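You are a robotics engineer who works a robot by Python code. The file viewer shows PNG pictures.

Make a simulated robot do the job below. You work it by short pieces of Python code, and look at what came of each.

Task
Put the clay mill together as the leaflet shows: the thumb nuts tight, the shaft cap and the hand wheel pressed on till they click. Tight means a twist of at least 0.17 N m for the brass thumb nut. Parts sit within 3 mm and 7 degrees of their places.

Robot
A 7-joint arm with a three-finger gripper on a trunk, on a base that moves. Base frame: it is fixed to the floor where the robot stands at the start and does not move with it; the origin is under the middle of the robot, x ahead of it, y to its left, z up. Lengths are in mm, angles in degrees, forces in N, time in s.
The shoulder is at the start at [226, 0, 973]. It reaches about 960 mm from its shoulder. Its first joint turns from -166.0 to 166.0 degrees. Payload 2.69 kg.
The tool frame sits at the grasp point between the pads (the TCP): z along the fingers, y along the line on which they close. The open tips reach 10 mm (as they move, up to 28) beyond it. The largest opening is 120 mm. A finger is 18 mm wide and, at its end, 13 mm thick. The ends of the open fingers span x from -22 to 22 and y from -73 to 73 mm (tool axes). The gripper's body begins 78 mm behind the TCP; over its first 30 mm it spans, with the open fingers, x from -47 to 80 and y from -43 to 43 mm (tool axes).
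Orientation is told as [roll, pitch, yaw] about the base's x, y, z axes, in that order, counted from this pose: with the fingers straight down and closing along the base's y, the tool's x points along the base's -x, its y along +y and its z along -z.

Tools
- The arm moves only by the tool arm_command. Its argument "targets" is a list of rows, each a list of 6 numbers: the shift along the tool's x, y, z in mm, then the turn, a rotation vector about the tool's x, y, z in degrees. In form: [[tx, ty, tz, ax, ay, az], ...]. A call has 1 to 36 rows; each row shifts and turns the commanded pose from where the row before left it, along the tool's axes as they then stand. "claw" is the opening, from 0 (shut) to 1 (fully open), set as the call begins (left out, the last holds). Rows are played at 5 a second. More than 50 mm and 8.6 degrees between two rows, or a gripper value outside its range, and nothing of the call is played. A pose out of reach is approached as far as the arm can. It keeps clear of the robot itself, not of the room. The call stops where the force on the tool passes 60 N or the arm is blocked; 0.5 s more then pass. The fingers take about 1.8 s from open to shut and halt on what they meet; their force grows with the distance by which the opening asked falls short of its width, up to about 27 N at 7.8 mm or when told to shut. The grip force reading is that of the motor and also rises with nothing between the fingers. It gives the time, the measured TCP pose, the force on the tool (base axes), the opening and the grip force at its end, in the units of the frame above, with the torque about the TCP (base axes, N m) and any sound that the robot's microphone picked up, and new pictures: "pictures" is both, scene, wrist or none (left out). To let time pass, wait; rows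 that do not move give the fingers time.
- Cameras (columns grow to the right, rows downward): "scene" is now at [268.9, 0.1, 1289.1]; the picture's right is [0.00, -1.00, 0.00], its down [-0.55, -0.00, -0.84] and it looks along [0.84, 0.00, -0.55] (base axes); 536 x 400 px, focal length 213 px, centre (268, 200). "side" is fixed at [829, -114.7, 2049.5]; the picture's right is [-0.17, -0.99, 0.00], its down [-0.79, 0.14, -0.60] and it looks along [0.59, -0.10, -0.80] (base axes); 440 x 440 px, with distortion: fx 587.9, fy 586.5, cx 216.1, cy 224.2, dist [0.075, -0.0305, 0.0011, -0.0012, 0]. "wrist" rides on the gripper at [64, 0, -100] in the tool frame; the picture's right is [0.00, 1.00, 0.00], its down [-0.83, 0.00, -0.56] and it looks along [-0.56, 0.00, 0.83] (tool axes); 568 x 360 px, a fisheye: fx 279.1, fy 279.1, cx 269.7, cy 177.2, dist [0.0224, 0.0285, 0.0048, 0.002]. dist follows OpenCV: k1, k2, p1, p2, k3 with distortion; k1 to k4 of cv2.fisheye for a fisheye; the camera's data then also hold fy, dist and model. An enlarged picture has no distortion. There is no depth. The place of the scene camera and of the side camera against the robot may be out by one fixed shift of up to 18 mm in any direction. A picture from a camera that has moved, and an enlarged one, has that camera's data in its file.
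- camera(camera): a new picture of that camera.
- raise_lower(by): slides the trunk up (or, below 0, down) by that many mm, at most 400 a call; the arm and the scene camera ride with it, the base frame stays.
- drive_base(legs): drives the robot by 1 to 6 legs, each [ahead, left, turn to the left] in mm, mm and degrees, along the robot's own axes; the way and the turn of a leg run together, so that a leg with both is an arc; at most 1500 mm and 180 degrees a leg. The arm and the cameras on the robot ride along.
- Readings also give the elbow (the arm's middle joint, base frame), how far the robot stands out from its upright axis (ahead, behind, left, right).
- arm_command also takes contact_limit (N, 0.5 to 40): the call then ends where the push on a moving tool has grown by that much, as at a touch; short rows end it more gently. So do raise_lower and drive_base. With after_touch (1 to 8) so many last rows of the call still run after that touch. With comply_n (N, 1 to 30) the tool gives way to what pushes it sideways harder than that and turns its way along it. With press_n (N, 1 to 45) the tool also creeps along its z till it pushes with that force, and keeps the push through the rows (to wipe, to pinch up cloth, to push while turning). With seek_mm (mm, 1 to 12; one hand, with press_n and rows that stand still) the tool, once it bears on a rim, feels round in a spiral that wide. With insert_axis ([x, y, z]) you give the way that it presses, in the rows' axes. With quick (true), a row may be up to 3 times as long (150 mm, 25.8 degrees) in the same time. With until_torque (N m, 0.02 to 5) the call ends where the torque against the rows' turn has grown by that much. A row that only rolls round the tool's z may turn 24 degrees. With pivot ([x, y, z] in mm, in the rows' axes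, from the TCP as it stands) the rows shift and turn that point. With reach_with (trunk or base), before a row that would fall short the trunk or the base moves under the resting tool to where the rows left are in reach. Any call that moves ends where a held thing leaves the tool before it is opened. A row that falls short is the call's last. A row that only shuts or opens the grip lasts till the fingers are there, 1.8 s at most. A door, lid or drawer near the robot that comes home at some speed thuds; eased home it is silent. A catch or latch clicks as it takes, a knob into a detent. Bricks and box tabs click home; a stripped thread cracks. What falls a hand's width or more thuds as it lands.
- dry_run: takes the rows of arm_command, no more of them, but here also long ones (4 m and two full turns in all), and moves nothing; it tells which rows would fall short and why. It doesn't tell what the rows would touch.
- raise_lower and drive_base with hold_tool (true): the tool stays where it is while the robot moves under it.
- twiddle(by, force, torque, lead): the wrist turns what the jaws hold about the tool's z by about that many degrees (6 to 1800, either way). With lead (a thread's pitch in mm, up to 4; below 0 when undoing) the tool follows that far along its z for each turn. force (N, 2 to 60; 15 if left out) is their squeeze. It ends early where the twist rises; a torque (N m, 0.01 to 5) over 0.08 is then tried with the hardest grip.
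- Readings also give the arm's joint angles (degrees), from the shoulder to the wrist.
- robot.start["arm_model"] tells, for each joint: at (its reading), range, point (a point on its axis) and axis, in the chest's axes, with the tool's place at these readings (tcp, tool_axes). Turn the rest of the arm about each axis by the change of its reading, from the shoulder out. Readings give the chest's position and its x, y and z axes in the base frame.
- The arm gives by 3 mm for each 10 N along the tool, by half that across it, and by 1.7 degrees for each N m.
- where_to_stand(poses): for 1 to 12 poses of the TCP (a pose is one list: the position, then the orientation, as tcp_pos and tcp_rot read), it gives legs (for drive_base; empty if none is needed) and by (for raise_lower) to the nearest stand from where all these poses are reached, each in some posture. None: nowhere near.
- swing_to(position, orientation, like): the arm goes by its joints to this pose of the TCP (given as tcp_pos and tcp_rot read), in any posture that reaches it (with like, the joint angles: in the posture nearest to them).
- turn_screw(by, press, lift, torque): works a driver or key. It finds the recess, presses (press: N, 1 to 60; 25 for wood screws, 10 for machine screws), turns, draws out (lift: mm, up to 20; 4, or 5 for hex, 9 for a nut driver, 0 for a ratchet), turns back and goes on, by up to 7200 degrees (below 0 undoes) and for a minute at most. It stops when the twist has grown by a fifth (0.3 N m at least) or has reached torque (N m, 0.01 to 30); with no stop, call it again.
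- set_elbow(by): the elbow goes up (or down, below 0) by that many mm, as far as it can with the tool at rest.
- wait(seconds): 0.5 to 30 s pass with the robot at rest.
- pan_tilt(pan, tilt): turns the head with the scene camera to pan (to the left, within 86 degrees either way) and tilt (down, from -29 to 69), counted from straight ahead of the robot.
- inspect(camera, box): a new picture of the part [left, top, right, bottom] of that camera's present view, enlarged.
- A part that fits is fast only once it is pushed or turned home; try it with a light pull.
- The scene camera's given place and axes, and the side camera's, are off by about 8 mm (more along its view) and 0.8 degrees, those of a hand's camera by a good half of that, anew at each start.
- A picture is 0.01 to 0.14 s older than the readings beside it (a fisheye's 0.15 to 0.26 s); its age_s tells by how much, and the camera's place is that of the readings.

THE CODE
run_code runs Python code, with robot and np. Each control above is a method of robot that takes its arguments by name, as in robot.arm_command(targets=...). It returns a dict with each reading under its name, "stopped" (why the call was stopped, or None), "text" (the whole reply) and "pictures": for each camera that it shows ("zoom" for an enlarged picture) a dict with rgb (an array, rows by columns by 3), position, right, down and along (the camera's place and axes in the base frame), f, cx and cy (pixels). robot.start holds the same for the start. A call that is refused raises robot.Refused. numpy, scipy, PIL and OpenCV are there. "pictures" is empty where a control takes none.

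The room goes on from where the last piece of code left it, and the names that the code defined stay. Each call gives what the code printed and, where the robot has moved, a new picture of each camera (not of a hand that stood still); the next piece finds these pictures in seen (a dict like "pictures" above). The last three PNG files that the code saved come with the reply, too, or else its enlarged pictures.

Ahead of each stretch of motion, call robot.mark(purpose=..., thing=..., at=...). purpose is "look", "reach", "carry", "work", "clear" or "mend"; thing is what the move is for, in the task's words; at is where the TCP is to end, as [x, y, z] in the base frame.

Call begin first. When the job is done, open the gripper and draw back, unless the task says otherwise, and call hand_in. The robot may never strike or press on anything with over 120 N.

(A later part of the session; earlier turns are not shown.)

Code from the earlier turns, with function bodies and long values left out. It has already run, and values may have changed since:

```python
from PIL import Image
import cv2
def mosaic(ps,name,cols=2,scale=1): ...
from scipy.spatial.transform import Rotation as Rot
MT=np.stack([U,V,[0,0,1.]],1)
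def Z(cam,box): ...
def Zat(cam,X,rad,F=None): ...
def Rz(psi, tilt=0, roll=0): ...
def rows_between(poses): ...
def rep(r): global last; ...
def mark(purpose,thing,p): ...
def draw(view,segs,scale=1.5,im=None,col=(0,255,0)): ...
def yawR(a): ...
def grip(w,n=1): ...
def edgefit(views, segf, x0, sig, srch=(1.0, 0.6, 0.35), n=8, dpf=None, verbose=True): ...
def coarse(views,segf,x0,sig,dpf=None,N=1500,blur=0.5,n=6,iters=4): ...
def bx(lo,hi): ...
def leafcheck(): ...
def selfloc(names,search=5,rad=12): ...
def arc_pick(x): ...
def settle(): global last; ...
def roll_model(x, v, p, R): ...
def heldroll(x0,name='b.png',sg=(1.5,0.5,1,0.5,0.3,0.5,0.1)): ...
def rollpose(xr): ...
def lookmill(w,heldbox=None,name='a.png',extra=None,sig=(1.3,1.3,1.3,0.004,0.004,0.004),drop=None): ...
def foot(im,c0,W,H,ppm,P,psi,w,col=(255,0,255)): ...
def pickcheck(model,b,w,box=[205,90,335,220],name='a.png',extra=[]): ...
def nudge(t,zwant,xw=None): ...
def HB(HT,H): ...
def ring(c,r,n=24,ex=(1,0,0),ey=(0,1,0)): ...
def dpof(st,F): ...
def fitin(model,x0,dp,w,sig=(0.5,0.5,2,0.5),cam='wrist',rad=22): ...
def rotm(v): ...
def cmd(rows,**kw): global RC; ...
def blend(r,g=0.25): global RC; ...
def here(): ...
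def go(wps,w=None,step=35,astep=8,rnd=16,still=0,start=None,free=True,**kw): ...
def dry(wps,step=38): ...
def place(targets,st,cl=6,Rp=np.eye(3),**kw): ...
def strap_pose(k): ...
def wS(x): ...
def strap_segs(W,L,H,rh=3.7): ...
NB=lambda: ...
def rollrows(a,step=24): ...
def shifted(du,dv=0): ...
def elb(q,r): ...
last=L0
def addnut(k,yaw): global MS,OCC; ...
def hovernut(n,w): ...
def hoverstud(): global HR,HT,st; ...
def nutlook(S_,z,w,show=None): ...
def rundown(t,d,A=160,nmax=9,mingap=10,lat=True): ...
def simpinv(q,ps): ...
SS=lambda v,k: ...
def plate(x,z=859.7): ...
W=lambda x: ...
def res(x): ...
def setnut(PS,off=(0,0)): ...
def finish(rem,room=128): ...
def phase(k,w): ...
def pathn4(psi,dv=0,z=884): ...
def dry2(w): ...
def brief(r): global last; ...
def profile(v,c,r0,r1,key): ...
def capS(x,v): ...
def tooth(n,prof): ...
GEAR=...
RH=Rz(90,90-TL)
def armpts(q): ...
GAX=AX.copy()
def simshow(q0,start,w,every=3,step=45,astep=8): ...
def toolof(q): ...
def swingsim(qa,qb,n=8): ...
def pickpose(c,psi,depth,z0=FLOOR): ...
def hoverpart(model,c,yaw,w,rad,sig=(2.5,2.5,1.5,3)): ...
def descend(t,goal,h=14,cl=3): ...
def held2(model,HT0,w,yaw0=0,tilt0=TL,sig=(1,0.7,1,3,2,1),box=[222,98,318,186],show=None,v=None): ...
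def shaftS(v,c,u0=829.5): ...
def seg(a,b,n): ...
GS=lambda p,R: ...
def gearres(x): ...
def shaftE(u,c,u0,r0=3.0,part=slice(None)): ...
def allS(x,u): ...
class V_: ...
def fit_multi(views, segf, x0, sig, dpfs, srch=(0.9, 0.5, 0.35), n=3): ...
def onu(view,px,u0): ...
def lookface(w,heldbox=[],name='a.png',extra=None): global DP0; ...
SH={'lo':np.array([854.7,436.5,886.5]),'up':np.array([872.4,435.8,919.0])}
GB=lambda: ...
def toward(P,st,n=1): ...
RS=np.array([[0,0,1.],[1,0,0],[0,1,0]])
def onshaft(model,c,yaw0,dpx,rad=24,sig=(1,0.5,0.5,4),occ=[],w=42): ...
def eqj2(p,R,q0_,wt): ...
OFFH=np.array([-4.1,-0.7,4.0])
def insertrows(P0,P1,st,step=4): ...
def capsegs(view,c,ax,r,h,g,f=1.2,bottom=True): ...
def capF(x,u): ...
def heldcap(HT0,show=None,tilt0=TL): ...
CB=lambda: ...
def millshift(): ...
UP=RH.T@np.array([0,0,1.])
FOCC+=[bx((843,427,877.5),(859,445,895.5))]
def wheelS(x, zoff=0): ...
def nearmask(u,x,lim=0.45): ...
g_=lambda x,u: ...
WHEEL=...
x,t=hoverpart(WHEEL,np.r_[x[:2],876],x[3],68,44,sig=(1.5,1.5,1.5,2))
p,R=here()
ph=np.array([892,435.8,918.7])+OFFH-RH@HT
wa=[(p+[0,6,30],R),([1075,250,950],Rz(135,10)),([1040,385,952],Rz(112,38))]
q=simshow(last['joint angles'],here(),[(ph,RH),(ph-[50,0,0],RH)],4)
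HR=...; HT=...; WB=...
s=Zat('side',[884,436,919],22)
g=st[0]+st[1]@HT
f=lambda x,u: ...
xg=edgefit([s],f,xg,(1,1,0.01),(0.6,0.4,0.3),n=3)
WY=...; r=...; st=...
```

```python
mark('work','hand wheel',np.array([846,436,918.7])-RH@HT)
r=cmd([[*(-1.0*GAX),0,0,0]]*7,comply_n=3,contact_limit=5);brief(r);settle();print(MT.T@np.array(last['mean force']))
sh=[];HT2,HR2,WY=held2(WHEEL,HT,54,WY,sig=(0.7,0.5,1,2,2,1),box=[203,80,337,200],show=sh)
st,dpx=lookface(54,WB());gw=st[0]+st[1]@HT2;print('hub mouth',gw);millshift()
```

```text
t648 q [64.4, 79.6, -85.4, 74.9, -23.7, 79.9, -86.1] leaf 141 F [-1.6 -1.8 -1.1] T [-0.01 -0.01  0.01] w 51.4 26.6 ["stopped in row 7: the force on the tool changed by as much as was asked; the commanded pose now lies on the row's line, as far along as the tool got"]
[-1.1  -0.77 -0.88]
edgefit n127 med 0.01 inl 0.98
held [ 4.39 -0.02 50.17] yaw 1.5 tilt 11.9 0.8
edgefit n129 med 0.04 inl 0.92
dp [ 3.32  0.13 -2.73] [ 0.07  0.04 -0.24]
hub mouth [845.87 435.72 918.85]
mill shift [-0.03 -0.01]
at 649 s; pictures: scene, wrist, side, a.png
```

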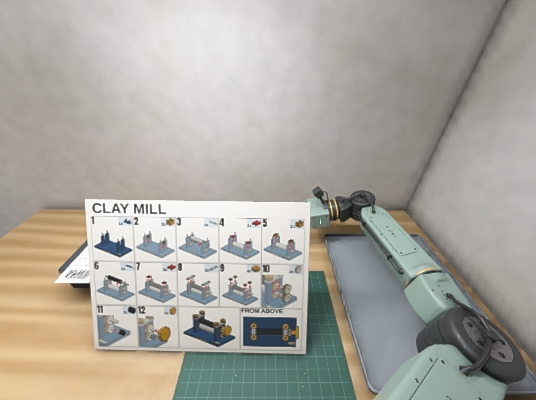

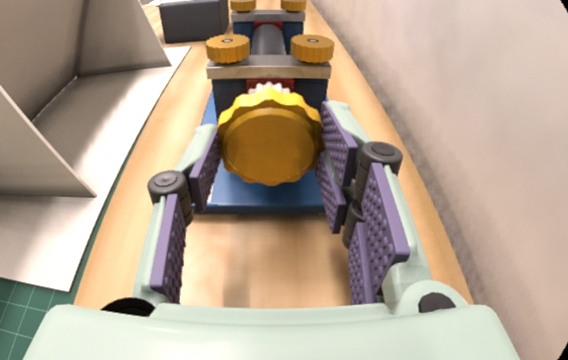

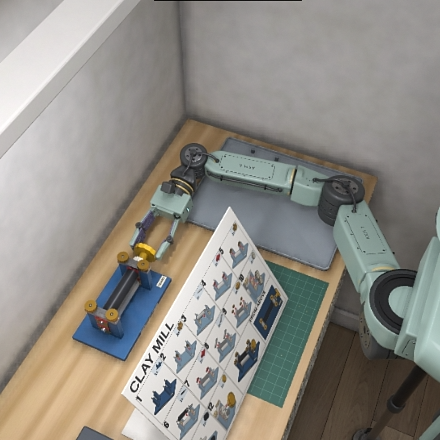

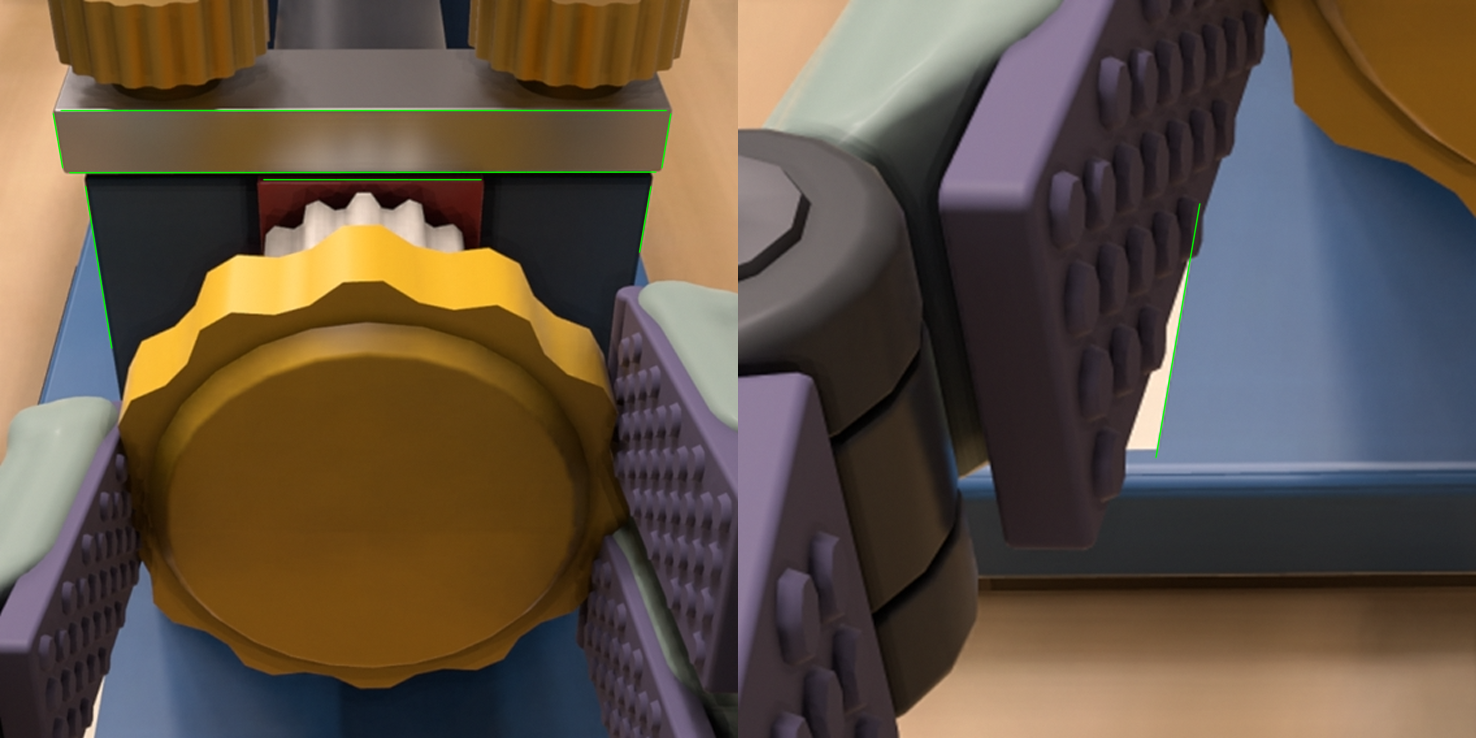

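```python
r=cmd([[*(1.2*GAX),0,0,0]]*3,comply_n=4,contact_limit=6);brief(r);settle()
st,dpx=lookface(54,WB());print('hub mouth',st[0]+st[1]@HT2,MT.T@np.array(last['mean force']))
p,R=here();mark('clear','hand wheel',p+[85,0,12])
r=cmd([[0]*6]+[[*(-17*GAX),0,0,0]]*2+[[*(-17*GAX+4*UP),0,0,0]]*3,claw=72/120,comply_n=10);brief(r);settle()
FOCC+=[bx((860,407,890),(875,465,948))]
st,dpx=lookface(72)
gw,WY2=onshaft(WHEEL,[843.3,435.8,918.7],1.5,dpx,rad=36,w=72)
sv=[Zat('side',c,48) for c in ([845,436,915],[690,436,915],[760,436,915])];mosaic([u.rgb for u in sv]+[Z('scene',[185,305,305,352]).rgb],'c.png',2,1.5);millshift();leafcheck()
```

```text
t650 q [64.4, 79.6, -85.4, 75.3, -23.8, 79.4, -85.9] leaf 141 F [ 0.8 -0.2 -1.3] T [ 0.02 -0.06  0.  ] w 51.4 26.4 []
edgefit n132 med 0.04 inl 0.93
dp [ 3.95  0.25 -4.04] [ 0.01  0.07 -0.06]
hub mouth [842.9  436.15 919.31] [ 0.82 -0.45 -1.82]
  t653 q [64.3, 81.0, -82.7, 62.1, -23.3, 92.5, -88.3] leaf 144 F [-1.1  0.5 -0.7] T [ 0.04 -0.   -0.03] w 72.5 0.1 []
edgefit n144 med 0.08 inl 0.90
dp [ 3.21  1.   -3.16] [-0.02  0.18  0.15]
edgefit n144 med 0.03 inl 1.00
on shaft [842.51 436.43 918.43] yaw 1.5
mill shift [-0.03 -0.01]
leaflet shift px [-0. -0.]
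at 653 s; pictures: scene, wrist, side, a.png, b.png, c.png
```

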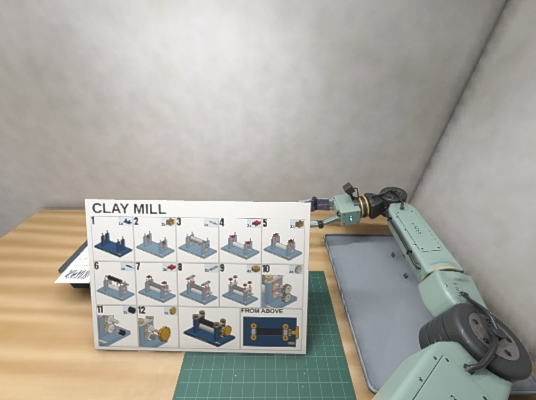

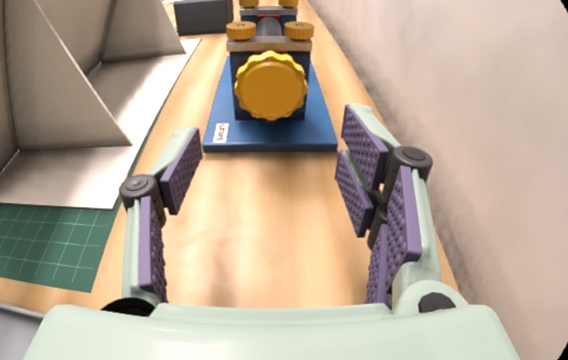

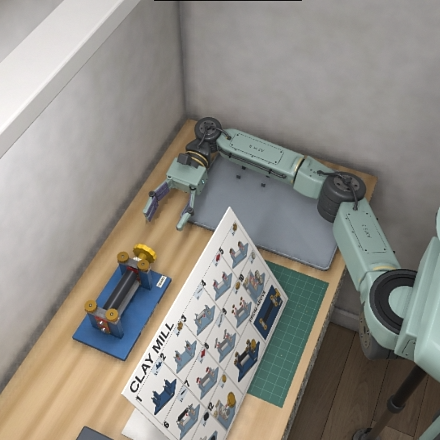

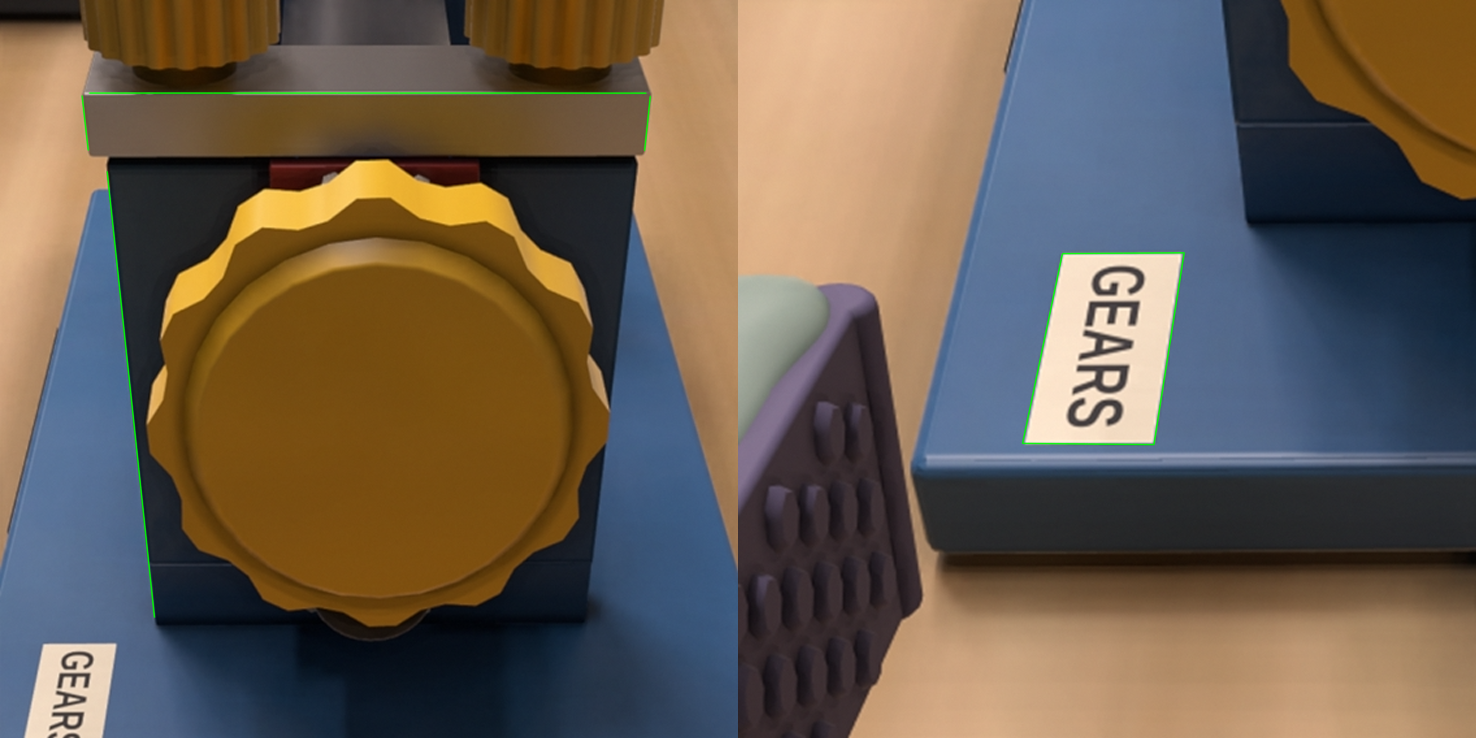

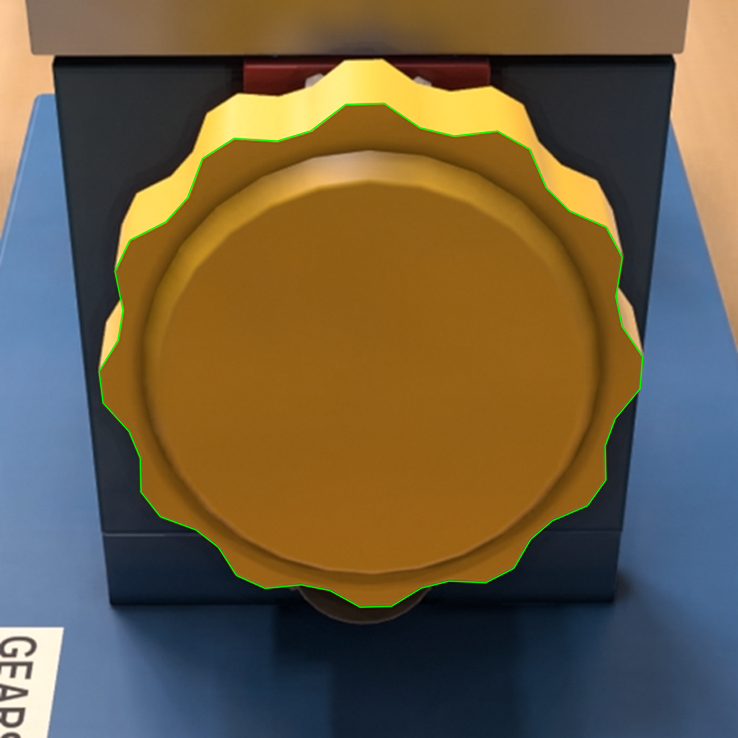

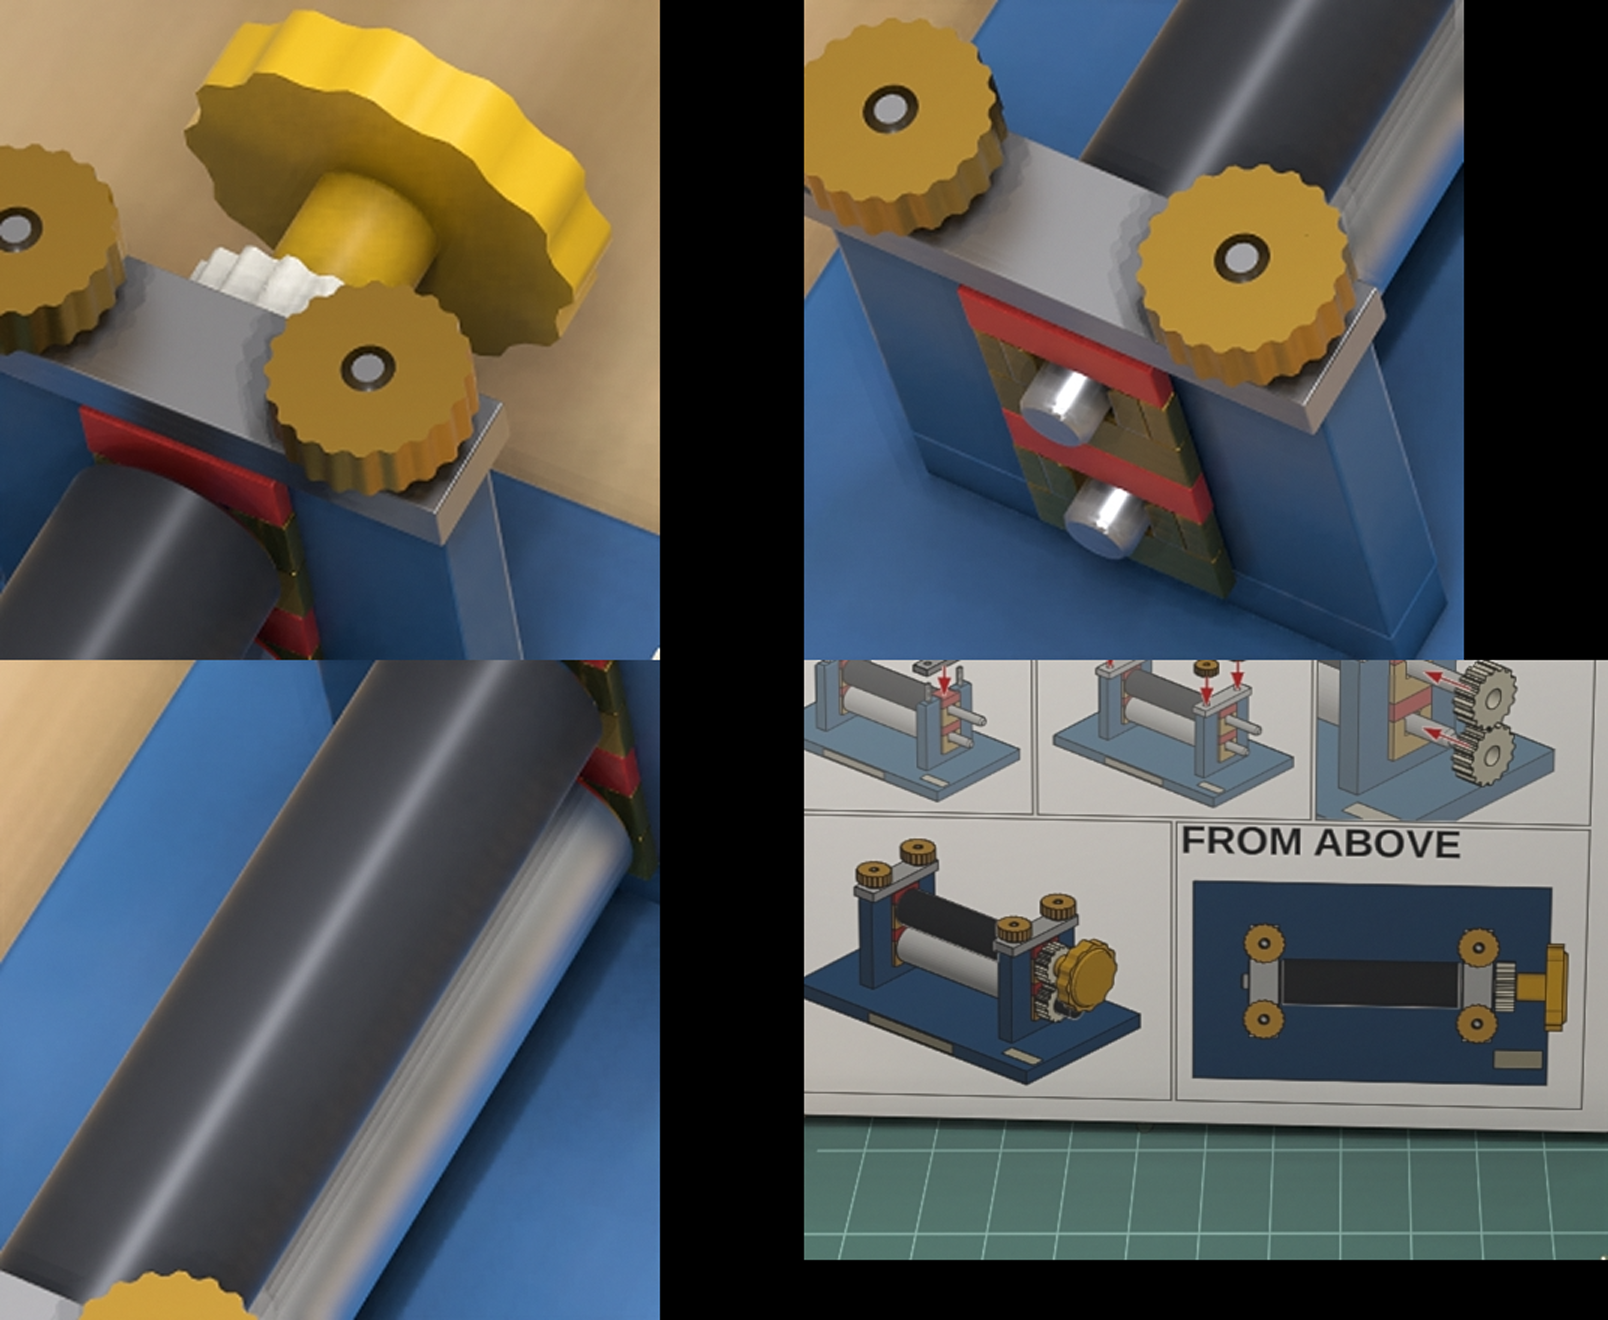

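```python
u=Z('scene',[244,320,302,352]);u2=Z('scene',[278,326,300,346]);u3=Z('scene',[248,326,270,346])
Image.fromarray(cv2.resize(u.rgb,None,fx=3,fy=3,interpolation=cv2.INTER_CUBIC)).save('a.png')
s=Zat('side',[845,436,925],30);s.dp=np.zeros(6)
Wg=lambda x:np.array([x[0],435.8,918.6])+GEAR[0][:64]@(RS@yawR(x[1])).T
m=(Wg([829,2.6]).mean(1)[:,2]>931)&(Wg([829,2.6]).mean(1)[:,1]>432)
x_=coarse([s],lambda x,u:Wg(x)[m],np.array([829,2.6]),(1.5,2),N=300,n=2,blur=0.3);x_=edgefit([s],lambda x,u:Wg(x)[m],x_,(1.5,2),n=3);print('upper gear inner face',x_)
Ww=lambda x:np.array([x[0],435.8+x[2],918.6])+(WHEEL[0]-[0,0,10.5])@(RS@yawR(x[1])).T
m2=Ww([843,1.5,0]).mean(1)[:,2]>915
y_=edgefit([s],lambda x,u:Ww(x)[m2],np.array([842.7,1.5,0]),(1.5,2,0.5),(1,0.6,0.4),n=3);print('hub mouth',y_)
mosaic([draw(s,np.r_[Wg(x_)[m],Ww(y_)[m2]],2)],'b.png',1)
```

```text
edgefit n27 med 0.05 inl 0.93
upper gear inner face [829.75  -2.96]
edgefit n73 med 0.02 inl 1.00
hub mouth [843.06   1.63   0.62]
at 653 s; pictures: a.png, b.png
```

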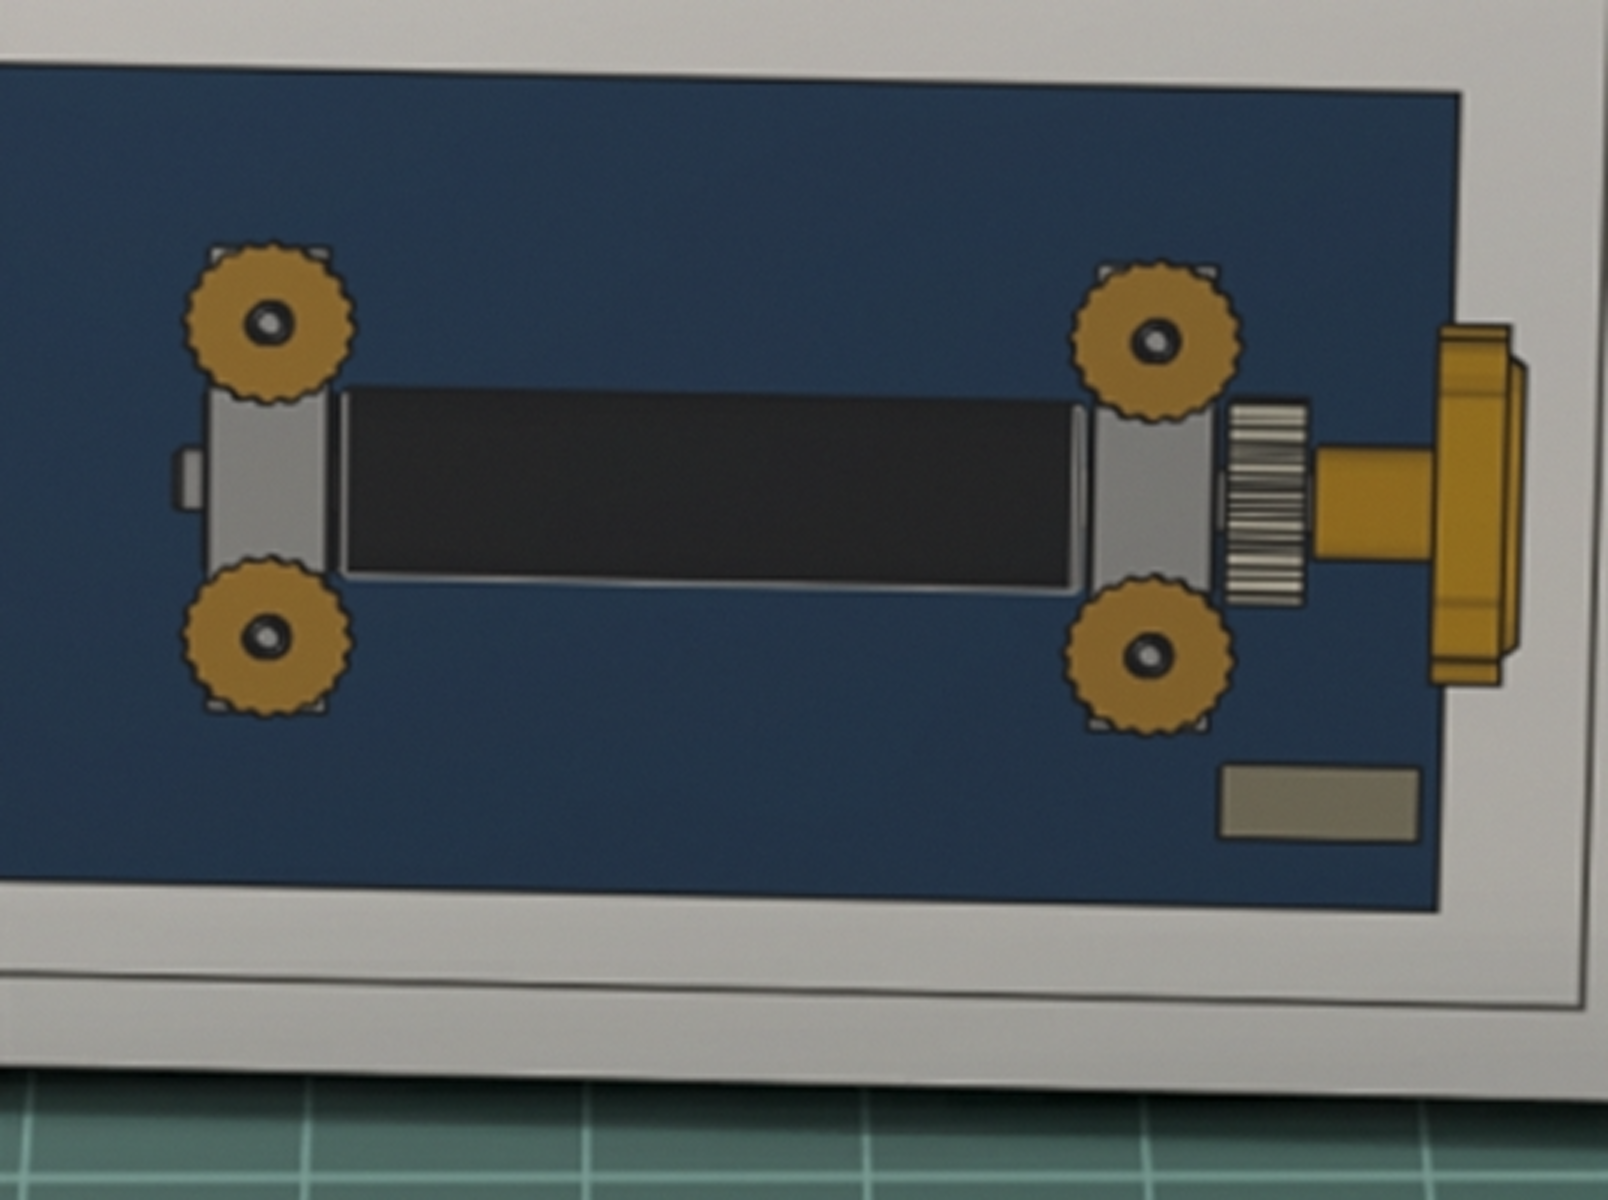

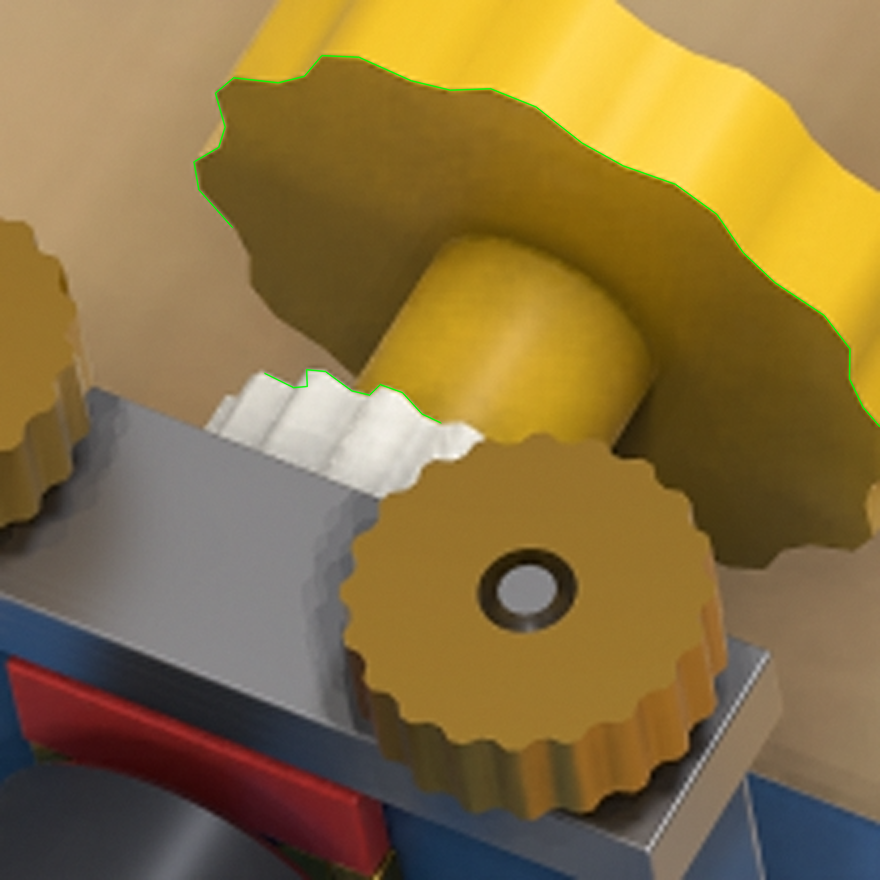

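Request:
hand_in()

```text
Handed in.
```

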